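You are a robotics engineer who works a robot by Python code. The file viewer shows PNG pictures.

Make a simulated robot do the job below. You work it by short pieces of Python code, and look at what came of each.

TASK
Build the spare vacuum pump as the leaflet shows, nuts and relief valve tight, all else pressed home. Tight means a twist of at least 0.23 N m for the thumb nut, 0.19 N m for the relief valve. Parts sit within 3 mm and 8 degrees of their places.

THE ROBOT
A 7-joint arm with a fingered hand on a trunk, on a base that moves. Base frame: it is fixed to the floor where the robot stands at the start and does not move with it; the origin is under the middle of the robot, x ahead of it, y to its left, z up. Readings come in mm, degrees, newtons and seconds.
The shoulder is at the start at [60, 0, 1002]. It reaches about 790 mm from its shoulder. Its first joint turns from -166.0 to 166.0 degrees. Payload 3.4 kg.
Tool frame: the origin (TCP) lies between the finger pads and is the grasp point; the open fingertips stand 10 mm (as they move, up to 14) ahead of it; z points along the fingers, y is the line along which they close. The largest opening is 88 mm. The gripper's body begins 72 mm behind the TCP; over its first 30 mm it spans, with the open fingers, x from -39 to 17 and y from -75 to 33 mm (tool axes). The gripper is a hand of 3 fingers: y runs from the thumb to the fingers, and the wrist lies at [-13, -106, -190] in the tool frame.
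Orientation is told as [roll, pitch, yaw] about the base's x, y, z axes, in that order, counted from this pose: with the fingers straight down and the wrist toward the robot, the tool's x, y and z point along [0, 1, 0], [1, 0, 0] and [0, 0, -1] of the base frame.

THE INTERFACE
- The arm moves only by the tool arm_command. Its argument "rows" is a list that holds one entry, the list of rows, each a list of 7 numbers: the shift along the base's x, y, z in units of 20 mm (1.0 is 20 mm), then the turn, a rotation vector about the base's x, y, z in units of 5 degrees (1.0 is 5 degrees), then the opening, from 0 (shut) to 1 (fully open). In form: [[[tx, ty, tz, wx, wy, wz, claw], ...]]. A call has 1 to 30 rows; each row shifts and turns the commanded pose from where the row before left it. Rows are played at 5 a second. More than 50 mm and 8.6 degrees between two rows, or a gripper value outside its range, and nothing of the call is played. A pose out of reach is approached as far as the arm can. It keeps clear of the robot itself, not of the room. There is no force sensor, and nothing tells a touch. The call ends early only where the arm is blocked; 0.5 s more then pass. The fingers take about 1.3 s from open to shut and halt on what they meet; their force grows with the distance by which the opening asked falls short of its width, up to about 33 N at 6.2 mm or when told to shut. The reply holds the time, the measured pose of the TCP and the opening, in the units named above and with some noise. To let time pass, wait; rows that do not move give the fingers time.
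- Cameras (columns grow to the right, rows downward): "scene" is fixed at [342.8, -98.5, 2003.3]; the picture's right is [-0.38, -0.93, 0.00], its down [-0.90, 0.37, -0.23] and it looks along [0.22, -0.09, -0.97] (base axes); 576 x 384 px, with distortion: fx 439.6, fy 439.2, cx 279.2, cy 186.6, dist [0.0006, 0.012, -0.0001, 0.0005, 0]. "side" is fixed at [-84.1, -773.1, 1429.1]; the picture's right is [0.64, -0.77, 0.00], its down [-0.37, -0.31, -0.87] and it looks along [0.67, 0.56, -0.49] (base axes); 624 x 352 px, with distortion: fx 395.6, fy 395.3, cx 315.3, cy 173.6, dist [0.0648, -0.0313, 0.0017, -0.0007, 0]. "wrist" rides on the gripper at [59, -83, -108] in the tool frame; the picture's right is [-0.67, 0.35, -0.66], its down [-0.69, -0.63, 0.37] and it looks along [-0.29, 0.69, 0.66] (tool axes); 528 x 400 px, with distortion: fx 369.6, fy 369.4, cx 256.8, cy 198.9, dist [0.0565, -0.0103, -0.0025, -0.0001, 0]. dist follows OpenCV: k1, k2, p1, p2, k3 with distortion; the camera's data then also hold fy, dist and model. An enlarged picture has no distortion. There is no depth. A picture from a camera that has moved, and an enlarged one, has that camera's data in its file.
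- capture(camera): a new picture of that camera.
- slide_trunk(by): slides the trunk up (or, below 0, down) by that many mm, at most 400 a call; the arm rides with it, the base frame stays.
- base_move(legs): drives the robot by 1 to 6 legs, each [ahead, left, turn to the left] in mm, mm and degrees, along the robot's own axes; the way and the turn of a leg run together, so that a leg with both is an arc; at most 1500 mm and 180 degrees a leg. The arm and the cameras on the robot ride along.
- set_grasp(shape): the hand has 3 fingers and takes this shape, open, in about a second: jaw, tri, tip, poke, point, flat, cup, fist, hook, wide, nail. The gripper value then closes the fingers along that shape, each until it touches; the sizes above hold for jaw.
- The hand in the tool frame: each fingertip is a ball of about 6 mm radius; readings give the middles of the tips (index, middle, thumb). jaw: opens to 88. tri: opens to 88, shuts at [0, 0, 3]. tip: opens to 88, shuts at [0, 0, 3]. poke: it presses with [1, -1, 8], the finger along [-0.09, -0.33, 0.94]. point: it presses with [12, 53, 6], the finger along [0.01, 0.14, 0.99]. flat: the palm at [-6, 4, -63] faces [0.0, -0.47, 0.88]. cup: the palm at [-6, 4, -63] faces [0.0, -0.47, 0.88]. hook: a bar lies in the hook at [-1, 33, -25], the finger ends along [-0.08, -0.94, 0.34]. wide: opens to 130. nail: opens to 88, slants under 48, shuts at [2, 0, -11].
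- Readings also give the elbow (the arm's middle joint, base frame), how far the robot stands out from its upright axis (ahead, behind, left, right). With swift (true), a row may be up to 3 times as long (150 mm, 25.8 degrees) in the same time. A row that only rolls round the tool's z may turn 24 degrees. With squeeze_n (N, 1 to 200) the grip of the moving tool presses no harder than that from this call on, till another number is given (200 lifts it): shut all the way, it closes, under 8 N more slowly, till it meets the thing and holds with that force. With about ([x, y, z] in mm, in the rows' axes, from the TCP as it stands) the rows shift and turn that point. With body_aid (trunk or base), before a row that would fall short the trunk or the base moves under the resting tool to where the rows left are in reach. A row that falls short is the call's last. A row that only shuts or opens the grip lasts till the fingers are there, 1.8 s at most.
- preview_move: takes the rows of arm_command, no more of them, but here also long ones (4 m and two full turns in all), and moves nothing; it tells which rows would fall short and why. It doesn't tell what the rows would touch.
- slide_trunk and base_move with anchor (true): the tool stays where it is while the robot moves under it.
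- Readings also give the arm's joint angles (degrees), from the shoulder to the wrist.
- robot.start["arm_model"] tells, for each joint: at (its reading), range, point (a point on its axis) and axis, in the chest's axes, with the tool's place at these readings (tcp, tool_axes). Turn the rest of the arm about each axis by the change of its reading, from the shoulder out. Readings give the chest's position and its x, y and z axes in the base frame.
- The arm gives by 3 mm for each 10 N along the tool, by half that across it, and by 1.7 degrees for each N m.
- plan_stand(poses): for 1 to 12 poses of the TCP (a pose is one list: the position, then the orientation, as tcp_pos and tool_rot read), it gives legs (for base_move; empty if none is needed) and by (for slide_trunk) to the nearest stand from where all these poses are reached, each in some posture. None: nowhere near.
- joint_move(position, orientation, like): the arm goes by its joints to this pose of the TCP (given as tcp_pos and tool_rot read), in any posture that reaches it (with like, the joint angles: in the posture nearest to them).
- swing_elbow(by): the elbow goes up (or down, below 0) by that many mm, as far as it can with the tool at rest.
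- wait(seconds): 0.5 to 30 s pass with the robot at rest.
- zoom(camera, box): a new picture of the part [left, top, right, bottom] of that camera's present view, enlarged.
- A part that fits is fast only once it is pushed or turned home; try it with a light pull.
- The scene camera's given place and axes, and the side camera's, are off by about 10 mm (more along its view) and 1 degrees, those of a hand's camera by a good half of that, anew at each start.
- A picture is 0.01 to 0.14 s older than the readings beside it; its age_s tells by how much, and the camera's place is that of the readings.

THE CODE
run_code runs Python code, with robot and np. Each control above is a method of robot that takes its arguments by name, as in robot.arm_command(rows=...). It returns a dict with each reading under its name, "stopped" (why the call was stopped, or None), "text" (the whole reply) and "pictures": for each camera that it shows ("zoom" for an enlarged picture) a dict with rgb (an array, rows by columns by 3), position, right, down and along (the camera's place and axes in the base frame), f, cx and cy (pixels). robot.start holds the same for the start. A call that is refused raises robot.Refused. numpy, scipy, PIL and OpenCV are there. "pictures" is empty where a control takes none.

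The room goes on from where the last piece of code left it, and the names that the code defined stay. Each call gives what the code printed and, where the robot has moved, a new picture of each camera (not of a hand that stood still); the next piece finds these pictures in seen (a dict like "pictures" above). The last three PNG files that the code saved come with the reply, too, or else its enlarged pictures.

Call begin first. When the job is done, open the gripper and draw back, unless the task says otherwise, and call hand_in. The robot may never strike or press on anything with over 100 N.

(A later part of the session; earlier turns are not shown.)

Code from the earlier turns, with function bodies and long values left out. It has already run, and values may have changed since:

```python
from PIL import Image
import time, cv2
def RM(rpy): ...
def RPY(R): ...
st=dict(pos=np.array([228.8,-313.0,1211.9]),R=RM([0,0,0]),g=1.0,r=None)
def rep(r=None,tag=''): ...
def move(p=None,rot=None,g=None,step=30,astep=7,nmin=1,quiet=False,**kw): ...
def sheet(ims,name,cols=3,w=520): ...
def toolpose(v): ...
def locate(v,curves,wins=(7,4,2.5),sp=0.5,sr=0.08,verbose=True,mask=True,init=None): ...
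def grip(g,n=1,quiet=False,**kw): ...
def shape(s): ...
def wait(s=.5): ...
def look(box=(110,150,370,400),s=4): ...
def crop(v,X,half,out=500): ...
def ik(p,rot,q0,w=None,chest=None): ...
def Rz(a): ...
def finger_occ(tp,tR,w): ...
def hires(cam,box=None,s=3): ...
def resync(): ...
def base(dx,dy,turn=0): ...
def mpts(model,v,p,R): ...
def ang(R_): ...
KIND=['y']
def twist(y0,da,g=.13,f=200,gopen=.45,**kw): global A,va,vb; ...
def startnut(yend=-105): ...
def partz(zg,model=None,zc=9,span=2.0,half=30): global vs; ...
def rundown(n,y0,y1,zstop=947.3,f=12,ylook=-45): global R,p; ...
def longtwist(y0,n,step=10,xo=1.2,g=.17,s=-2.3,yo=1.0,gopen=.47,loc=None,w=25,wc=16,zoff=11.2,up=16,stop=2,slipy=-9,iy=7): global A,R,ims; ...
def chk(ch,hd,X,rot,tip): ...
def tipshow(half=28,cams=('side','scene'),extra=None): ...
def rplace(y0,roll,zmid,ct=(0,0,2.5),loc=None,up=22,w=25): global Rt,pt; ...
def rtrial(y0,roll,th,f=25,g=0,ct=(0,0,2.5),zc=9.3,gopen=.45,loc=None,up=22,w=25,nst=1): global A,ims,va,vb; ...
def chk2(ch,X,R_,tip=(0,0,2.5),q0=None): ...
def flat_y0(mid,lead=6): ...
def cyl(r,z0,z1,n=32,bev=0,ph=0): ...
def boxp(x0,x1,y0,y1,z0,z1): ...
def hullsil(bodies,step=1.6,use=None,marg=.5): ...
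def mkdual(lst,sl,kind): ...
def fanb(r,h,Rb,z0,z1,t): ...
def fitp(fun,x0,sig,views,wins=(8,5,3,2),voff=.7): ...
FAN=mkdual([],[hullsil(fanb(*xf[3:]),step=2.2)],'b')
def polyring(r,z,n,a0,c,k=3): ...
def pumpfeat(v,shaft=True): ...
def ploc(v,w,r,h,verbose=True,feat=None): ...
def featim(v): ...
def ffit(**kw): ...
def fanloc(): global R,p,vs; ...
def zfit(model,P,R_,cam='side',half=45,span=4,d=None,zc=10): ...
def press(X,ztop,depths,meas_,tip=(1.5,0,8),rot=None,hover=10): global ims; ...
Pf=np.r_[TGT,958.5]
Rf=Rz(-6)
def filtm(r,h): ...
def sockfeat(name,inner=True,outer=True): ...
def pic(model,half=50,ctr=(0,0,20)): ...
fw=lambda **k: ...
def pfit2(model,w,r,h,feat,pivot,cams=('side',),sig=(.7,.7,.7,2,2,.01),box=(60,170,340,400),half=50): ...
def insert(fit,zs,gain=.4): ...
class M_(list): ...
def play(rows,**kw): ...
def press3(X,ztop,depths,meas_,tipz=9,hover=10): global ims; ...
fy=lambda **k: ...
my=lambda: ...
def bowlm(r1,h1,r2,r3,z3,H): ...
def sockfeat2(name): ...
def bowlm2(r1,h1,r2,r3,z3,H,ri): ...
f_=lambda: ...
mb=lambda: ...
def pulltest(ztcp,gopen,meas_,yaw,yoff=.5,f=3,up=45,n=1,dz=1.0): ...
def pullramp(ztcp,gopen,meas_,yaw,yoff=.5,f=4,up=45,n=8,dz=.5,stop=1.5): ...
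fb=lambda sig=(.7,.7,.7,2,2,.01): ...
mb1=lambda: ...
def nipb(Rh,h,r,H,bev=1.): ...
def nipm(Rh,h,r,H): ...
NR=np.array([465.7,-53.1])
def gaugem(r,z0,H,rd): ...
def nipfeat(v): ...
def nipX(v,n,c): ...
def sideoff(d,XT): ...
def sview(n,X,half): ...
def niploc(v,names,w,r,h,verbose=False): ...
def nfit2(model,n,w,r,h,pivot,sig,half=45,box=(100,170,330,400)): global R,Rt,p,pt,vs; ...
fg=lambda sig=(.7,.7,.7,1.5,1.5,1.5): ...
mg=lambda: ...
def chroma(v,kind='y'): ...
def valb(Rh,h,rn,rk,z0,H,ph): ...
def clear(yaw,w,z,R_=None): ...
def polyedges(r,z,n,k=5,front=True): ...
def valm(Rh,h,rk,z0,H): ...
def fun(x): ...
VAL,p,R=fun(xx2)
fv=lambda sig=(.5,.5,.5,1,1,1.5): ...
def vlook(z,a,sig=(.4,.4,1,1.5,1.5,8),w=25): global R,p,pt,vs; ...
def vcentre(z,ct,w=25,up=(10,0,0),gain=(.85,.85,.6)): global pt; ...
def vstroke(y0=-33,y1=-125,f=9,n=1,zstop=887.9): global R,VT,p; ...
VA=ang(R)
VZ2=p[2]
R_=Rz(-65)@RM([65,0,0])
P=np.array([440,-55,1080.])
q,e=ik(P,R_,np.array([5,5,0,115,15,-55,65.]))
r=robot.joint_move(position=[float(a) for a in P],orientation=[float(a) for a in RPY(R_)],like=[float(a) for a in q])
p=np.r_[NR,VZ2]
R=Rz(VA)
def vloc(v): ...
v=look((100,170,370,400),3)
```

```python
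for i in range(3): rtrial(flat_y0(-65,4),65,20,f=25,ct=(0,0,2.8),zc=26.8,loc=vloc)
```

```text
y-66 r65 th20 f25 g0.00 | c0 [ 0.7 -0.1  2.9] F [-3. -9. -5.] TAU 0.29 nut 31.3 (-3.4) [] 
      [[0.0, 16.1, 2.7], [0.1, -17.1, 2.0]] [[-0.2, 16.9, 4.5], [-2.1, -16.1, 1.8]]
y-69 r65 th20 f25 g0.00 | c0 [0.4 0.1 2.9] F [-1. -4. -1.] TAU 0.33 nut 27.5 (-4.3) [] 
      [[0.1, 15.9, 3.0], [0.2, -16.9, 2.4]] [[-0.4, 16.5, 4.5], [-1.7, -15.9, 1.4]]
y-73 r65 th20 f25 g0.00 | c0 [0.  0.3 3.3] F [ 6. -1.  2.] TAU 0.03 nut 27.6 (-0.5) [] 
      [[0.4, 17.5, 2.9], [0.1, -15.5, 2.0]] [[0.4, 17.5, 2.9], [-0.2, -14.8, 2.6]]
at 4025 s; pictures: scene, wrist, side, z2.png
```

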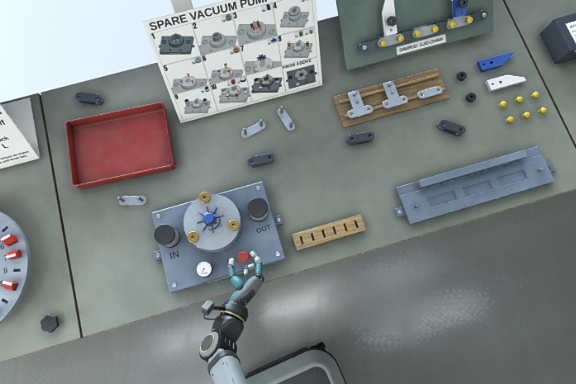

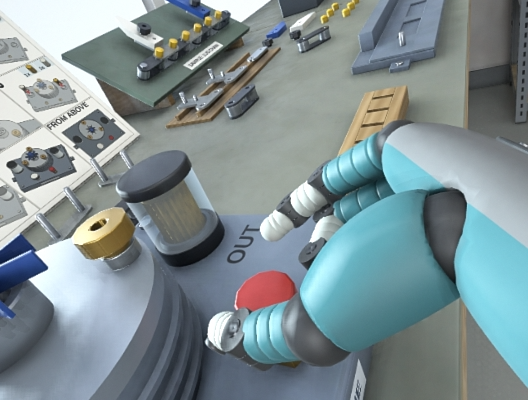

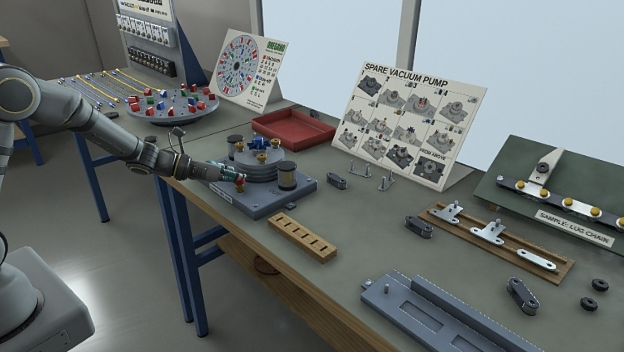

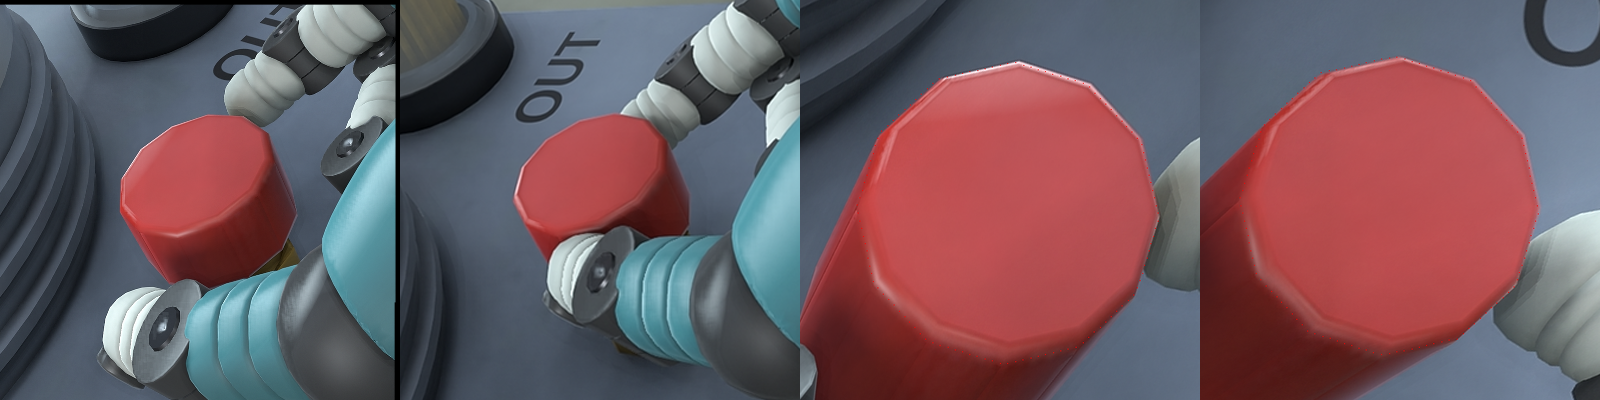

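```python
rtrial(flat_y0(-65,4),65,18,f=25,ct=(0,0,2.3),zc=26.8,loc=vloc)
```

```text
y-73 r65 th18 f25 g0.00 | c0 [0.5 0.2 2.8] F [ -2. -10.  -2.] TAU 0.35 nut 27.6 (-0.4) [] 
      [[0.4, 17.4, 3.2], [0.1, -15.9, 1.6]] [[0.7, 18.4, 3.9], [-2.5, -15.2, 2.1]]
at 4039 s; pictures: scene, wrist, side, z2.png
```

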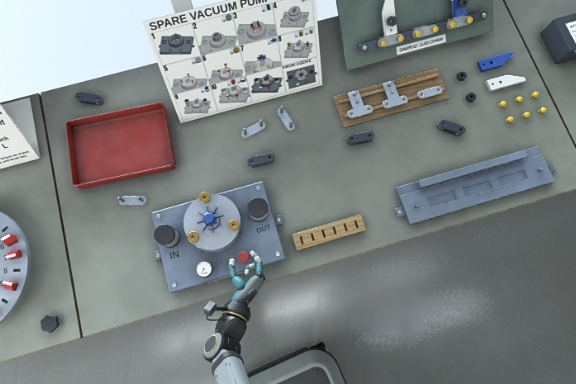

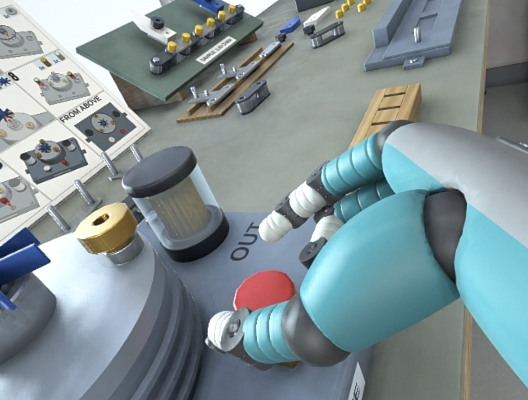

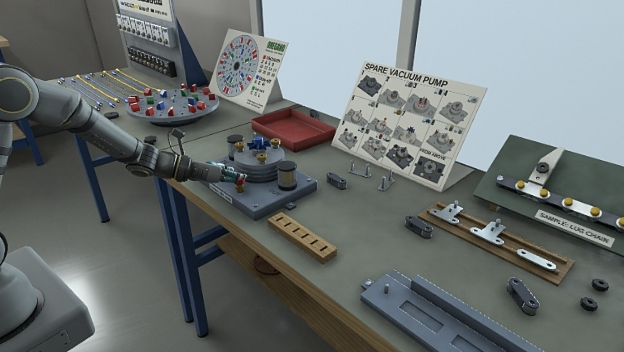

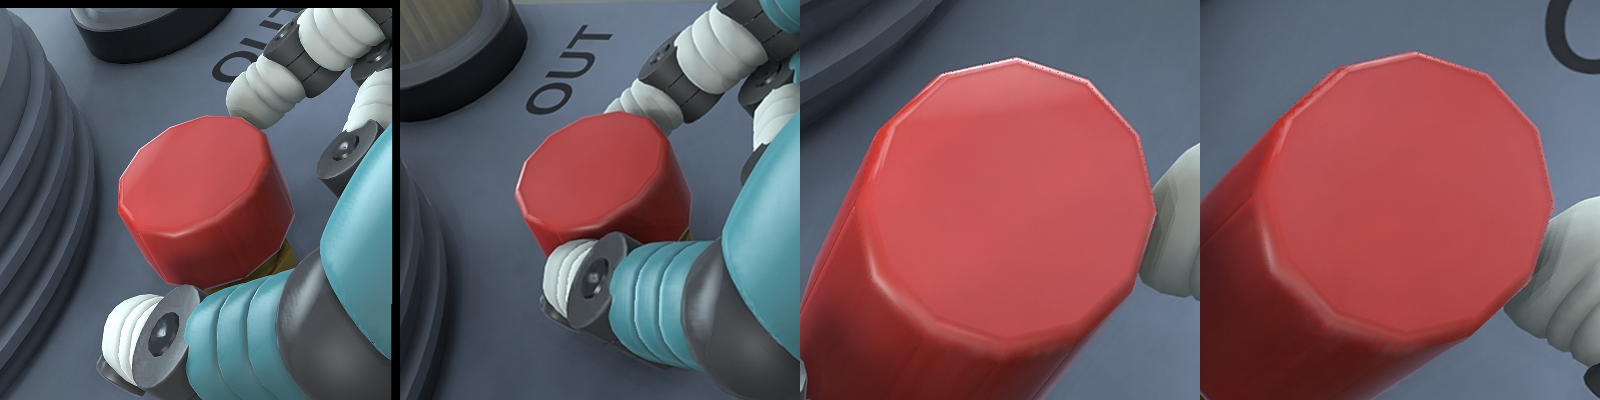

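```python
move(st['pos']+[0,0,45],step=10,quiet=True); move([400,-90,975],Rz(-50)@RM([65,0,0]),step=15,quiet=True)
move([395,-95,915],Rz(-50)@RM([70,0,0]),step=10); wait(.6)
v=hires('wrist',[0,60,330,400],5); Image.fromarray(cv2.resize(v['rgb'],None,fx=.7,fy=.7,interpolation=cv2.INTER_AREA)).save('z2.png')
d=sview('R',[*NR,895],30)
sheet([crop(v,[*NR,895],20,700)['rgb'],crop(d,[*NR,895],20,700)['rgb']],'z1.png',2,700)
print('fan',zfit(FAN,Pf,Rf)[0],'bowlR',mb()[0],'bowlL',mb1()[0],'gauge',mg()[0])
```

```text
t 4044.4 pos [395.4 -94.2 914.8] rot [70.1, -0.3, -49.9] err [ 0.4  0.8 -0.2] [-0.17 -0.27  0.1 ] w 38.0 J [21, 20, -7, 135, -35, -55, 94] stop None
fan 959.4 bowlR 882.25 bowlL 882.55 gauge 887.65
at 4045 s; pictures: scene, wrist, side, z2.png, z1.png
```

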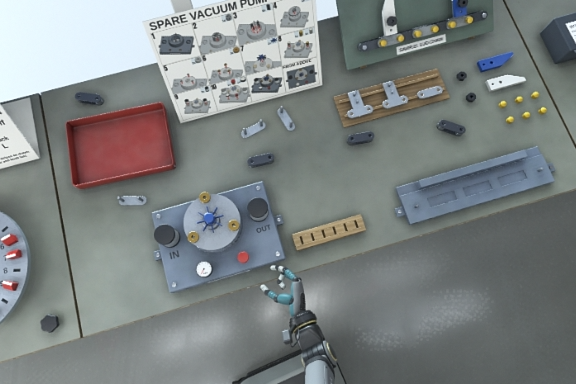

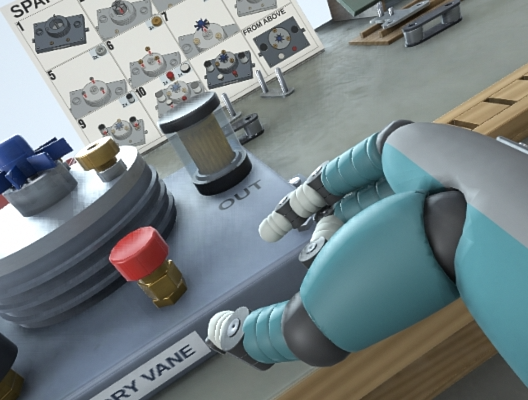

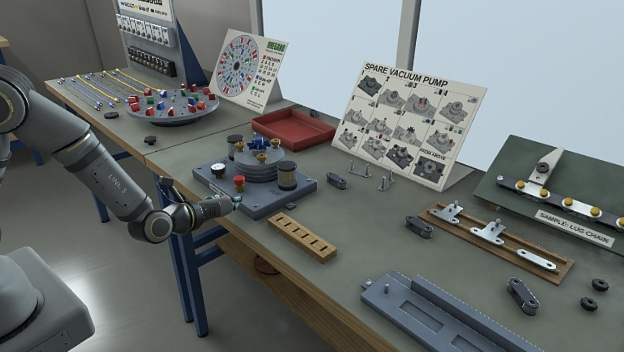

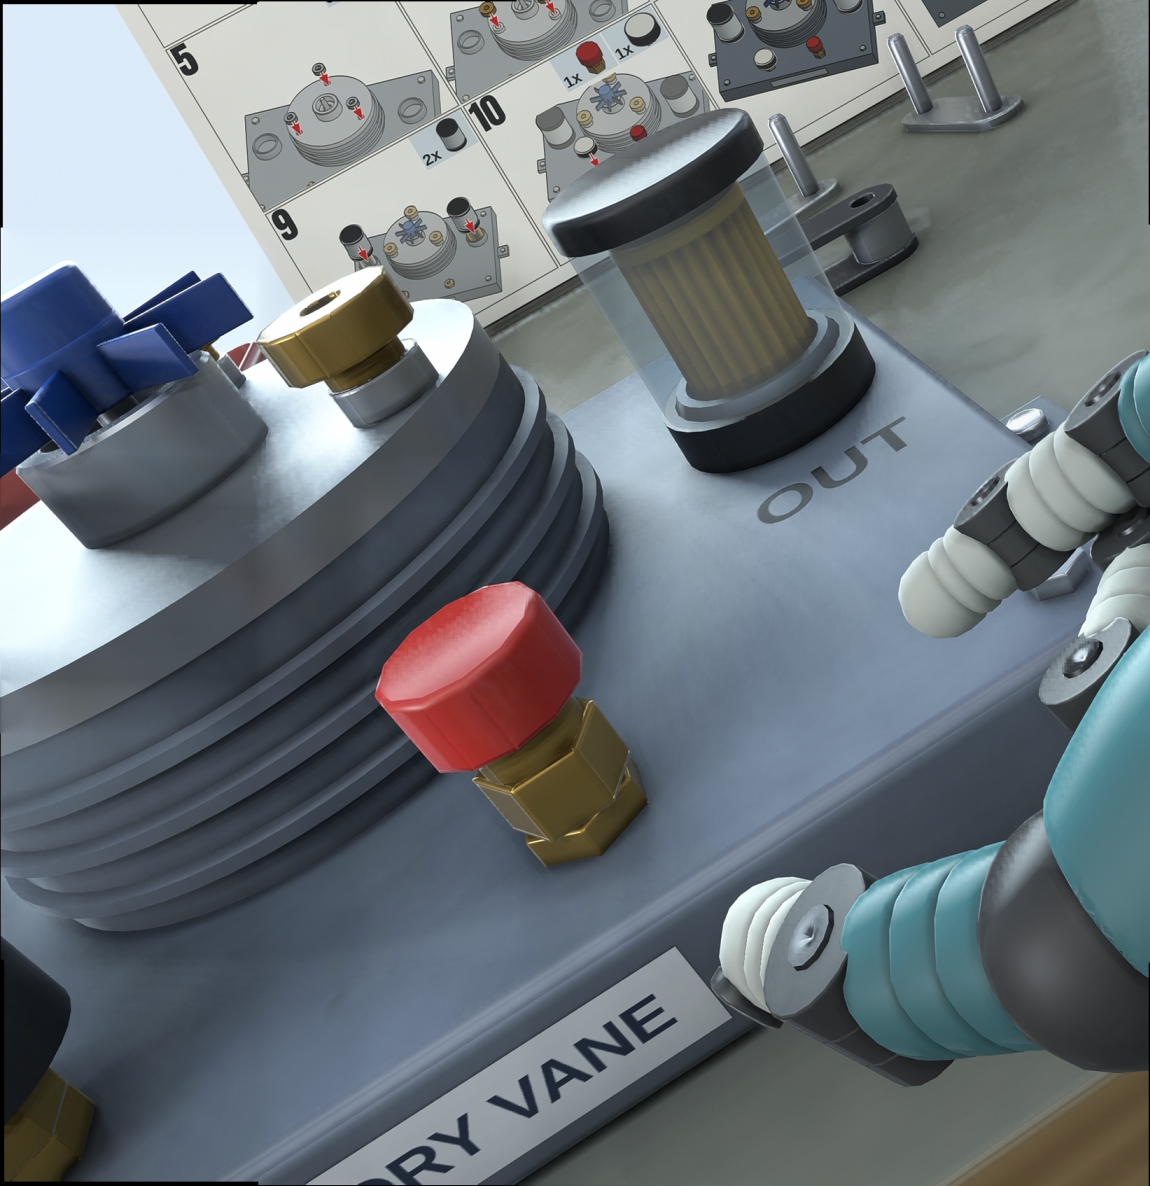

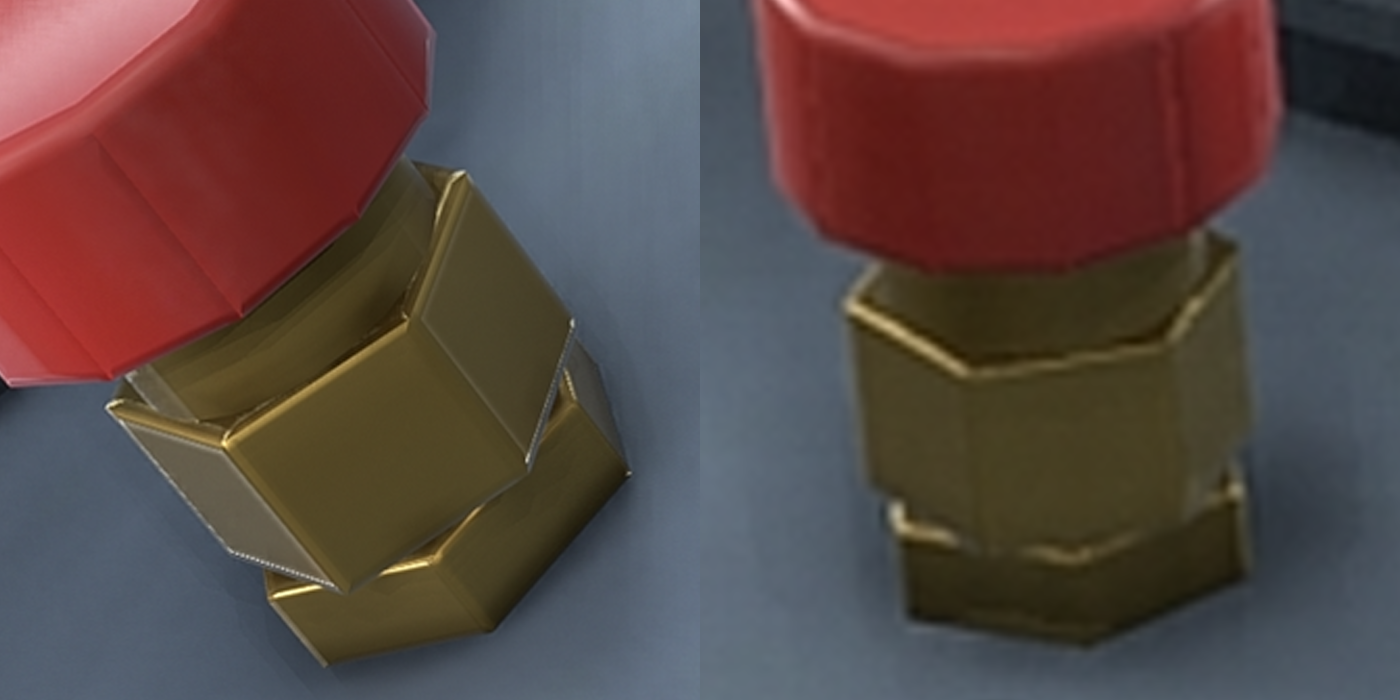

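```python
import inspect
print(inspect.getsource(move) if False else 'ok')
r=move([380,-95,1080],step=15)
try:
    print(r['text'] if isinstance(r,dict) else r)
except Exception as e:
    print(e)
```

```text
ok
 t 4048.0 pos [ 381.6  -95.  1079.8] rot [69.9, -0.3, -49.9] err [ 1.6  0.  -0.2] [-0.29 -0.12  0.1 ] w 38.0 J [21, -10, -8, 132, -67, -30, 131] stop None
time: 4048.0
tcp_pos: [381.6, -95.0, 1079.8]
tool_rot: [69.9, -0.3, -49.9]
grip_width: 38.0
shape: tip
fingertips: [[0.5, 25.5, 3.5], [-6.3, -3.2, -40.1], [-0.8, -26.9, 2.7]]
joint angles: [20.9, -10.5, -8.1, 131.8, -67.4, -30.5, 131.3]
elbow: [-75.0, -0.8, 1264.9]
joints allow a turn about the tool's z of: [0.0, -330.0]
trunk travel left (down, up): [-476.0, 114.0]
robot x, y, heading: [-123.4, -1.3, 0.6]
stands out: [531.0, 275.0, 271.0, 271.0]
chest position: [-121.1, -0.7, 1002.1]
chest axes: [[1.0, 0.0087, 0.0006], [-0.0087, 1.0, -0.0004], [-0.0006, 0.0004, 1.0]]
at 4048 s; pictures: scene, wrist, side
```

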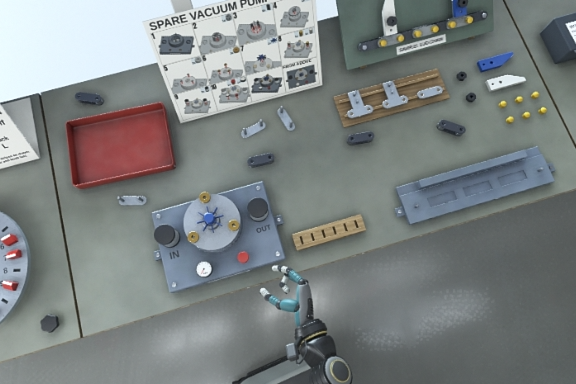

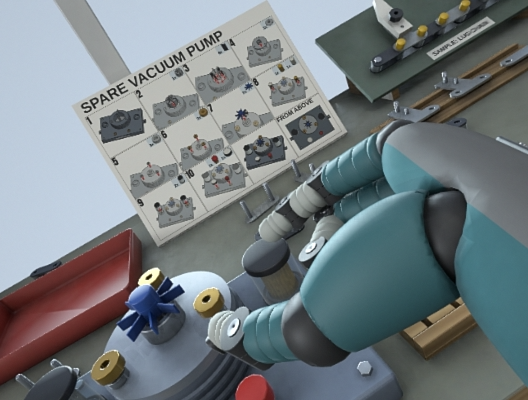

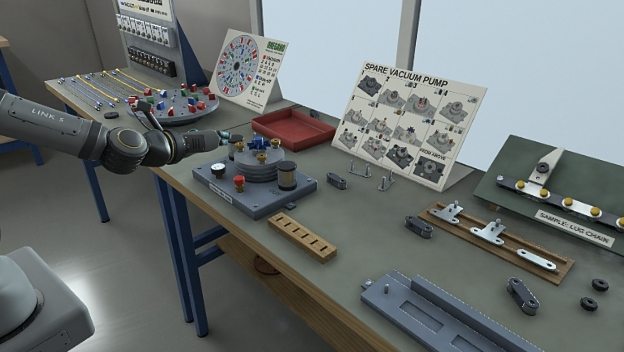

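```python
r=move([335,-130,1100],step=15)
grip(1)
print('bowlR',mb(),'bowlL',mb1(),'gauge',mg())
from PIL import Image
a=robot.zoom(camera='scene',box=[140,170,300,300])
b=robot.zoom(camera='side',box=[185,120,325,225])
c=robot.zoom(camera='side',box=[330,55,490,195])
for n,x in (('fa',a),('fb',b),('fc',c)):
    Image.fromarray(x['pictures']['zoom']['rgb']).save(n+'.png')
```

```text
t 4049.5 pos [ 334.2 -129.8 1100.4] rot [69.9, -0.3, -49.9] err [-0.8  0.2  0.4] [-0.29 -0.12  0.1 ] w 38.0 J [25, -17, -14, 133, -85, -37, 144] stop None
grip 1 w 79.5 [[-0.3, 46.8, 1.4], [-6.3, -3.2, -40.1], [0.2, -50.0, 0.9]]
bowlR (np.float64(882.25), {'position': array([ -84.1, -773.1, 1429.1]), 'right': array([ 0.64, -0.77,  0.  ]), 'down': array([-0.37, -0.31, -0.87]), 'along': array([ 0.67,  0.56, -0.49]), 'f': 2380.8, 'cx': 481.4, 'cy': 166.5, 'age_s': 0.124, 'rgb': array([[[141, 139, 119],
        [111, 104,  82],
        [ 96,  87,  60],
        ...,
        [183, 186, 178],
        [164, 166, 158],
        [105, 107,  98]],

       [[153, 152, 134],
        [114, 108,  87],
        [ 98,  89,  62],
        ...,
        [182, 185, 176],
        [188, 190, 181],
        [198, 200, 191]],

       [[104, 104,  91],
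        [125, 121, 102],
        [ 96,  88,  62],
        ...,
        [183, 185, 176],
        [181, 184, 174],
        [181, 183, 175]],

       ...,

       [[ 64,  72,  80],
        [ 65,  72,  80],
        [ 64,  72,  79],
        ...,
        [118, 126, 119],
        [120, 128, 120],
        [120, 127, 120]],

       [[ 64,  72,  79],
        [ 67,  75,  81],
        [ 65,  73,  80],
        ...,
        [119, 127, 119],
        [118, 126, 119],
        [121, 128, 120]],

       [[ 63,  72,  79],
        [ 65,  73,  79],
        [ 65,  73,  79],
        ...,
        [117, 126, 119],
        [117, 126, 119],
        [119, 127, 120]]], shape=(350, 624, 3), dtype=uint8), 'cam': 'side', 'tcp': array([ 334.1, -129.8, 1100.2]), 'R': array([[ 0.26,  0.64,  0.72],
       [ 0.23, -0.76,  0.6 ],
       [ 0.94,  0.01, -0.34]]), 'J': [25.2, -17.0, -14.5, 133.3, -85.0, -36.7, 143.6]}) bowlL (np.float64(882.5), {'position': array([ -84.1, -773.1, 1429.1]), 'right': array([ 0.64, -0.77,  0.  ]), 'down': array([-0.37, -0.31, -0.87]), 'along': array([ 0.67,  0.56, -0.49]), 'f': 2387.0, 'cx': 787.4, 'cy': 335.5, 'age_s': 0.12, 'rgb': array([[[ 81,  92,  99],
        [ 83,  95, 101],
        [ 83,  95, 101],
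        ...,
        [ 77,  36,  35],
        [ 80,  37,  36],
        [ 79,  36,  35]],

       [[ 82,  93, 100],
        [ 83,  95, 101],
        [ 83,  95, 101],
        ...,
        [ 77,  35,  34],
        [ 77,  34,  33],
        [ 78,  34,  34]],

       [[ 83,  95, 101],
        [ 83,  94, 101],
        [ 83,  94, 101],
        ...,
        [ 75,  33,  31],
        [ 77,  34,  33],
        [ 78,  33,  33]],

       ...,

       [[142, 152, 143],
        [144, 154, 146],
        [144, 154, 146],
        ...,
        [ 93,  88,  64],
        [ 92,  87,  62],
        [ 93,  87,  63]],

       [[144, 154, 146],
        [145, 154, 147],
        [145, 154, 147],
        ...,
        [ 93,  88,  65],
        [ 94,  88,  64],
        [ 94,  88,  64]],

       [[144, 153, 146],
        [145, 154, 147],
        [145, 153, 146],
        ...,
        [ 92,  87,  64],
        [ 92,  87,  62],
        [ 93,  87,  62]]], shape=(350, 624, 3), dtype=uint8), 'cam': 'side', 'tcp': array([ 334.1, -129.8, 1100.2]), 'R': array([[ 0.26,  0.64,  0.72],
       [ 0.23, -0.76,  0.6 ],
       [ 0.94,  0.01, -0.34]]), 'J': [25.2, -17.0, -14.5, 133.3, -85.0, -36.7, 143.6]}) gauge (np.float64(887.65), {'position': array([ -84.1, -773.1, 1429.1]), 'right': array([ 0.64, -0.77,  0.  ]), 'down': array([-0.37, -0.31, -0.87]), 'along': array([ 0.67,  0.56, -0.49]), 'f': 2387.0, 'cx': np.float64(887.6156985400203), 'cy': np.float64(191.37219973243148), 'age_s': 0.13, 'rgb': array([[[ 88, 101, 106],
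        [ 92, 105, 110],
        [ 82,  93,  99],
        ...,
        [ 85,  79,  63],
        [ 79,  70,  49],
        [ 75,  65,  42]],

       [[ 90, 103, 109],
        [ 92, 104, 110],
        [ 90, 100, 106],
        ...,
        [ 87,  81,  65],
        [ 81,  73,  52],
        [ 75,  66,  43]],

       [[ 92, 103, 110],
        [ 92, 103, 109],
        [ 99, 109, 115],
        ...,
        [ 87,  83,  66],
        [ 81,  73,  52],
        [ 76,  67,  44]],

       ...,

       [[ 17,  30,  52],
        [ 16,  30,  51],
        [ 15,  29,  49],
        ...,
        [114, 131, 148],
        [114, 131, 148],
        [114, 130, 148]],

       [[ 18,  32,  53],
        [ 17,  30,  51],
        [ 16,  29,  49],
        ...,
        [113, 130, 147],
        [114, 130, 148],
        [115, 131, 148]],

       [[ 17,  31,  51],
        [ 17,  31,  51],
        [ 17,  30,  50],
        ...,
        [114, 131, 148],
        [114, 130, 147],
        [114, 130, 147]]], shape=(350, 624, 3), dtype=uint8), 'cam': 'side', 'tcp': array([ 334.1, -129.8, 1100.2]), 'R': array([[ 0.26,  0.64,  0.72],
       [ 0.23, -0.76,  0.6 ],
       [ 0.94,  0.01, -0.34]]), 'J': [25.2, -17.0, -14.5, 133.3, -85.0, -36.7, 143.6]})
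at 4055 s; pictures: scene, wrist, side, fa.png, fb.png, fc.png
```

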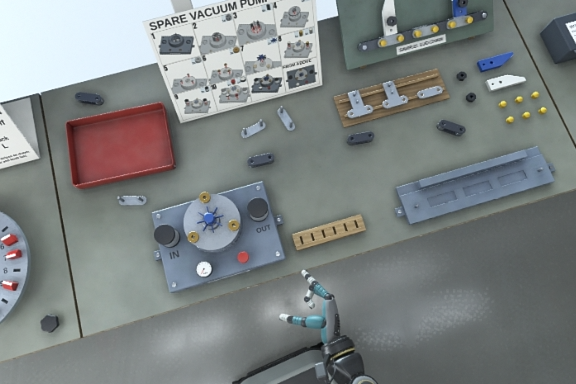

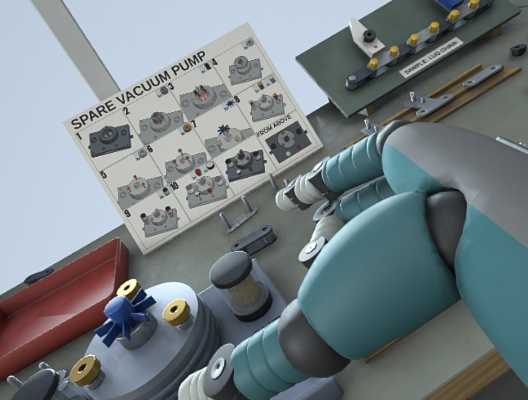

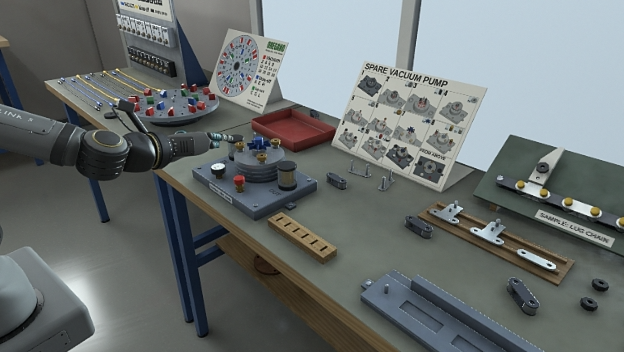

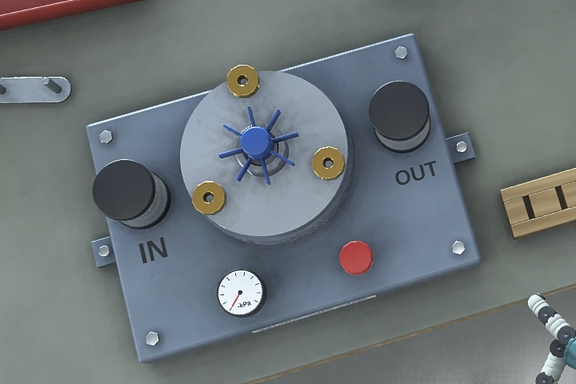

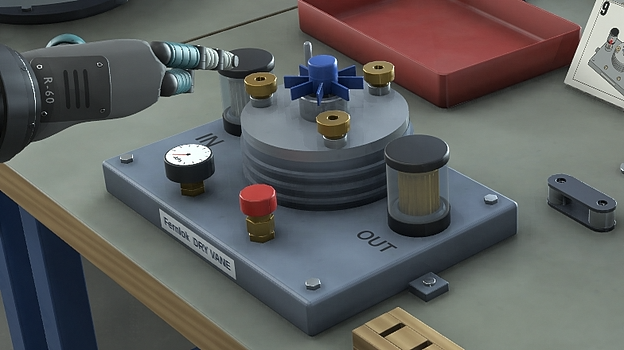

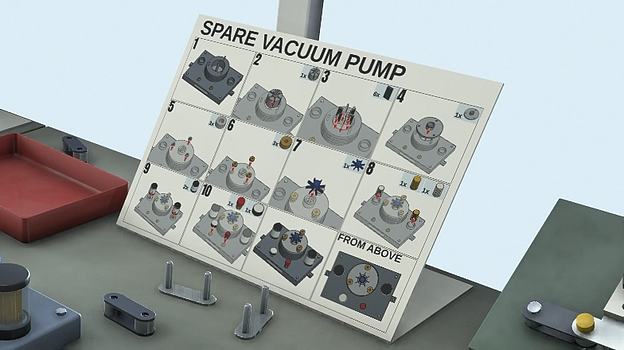

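Request:
hand_in()

```text
Handed in.
```

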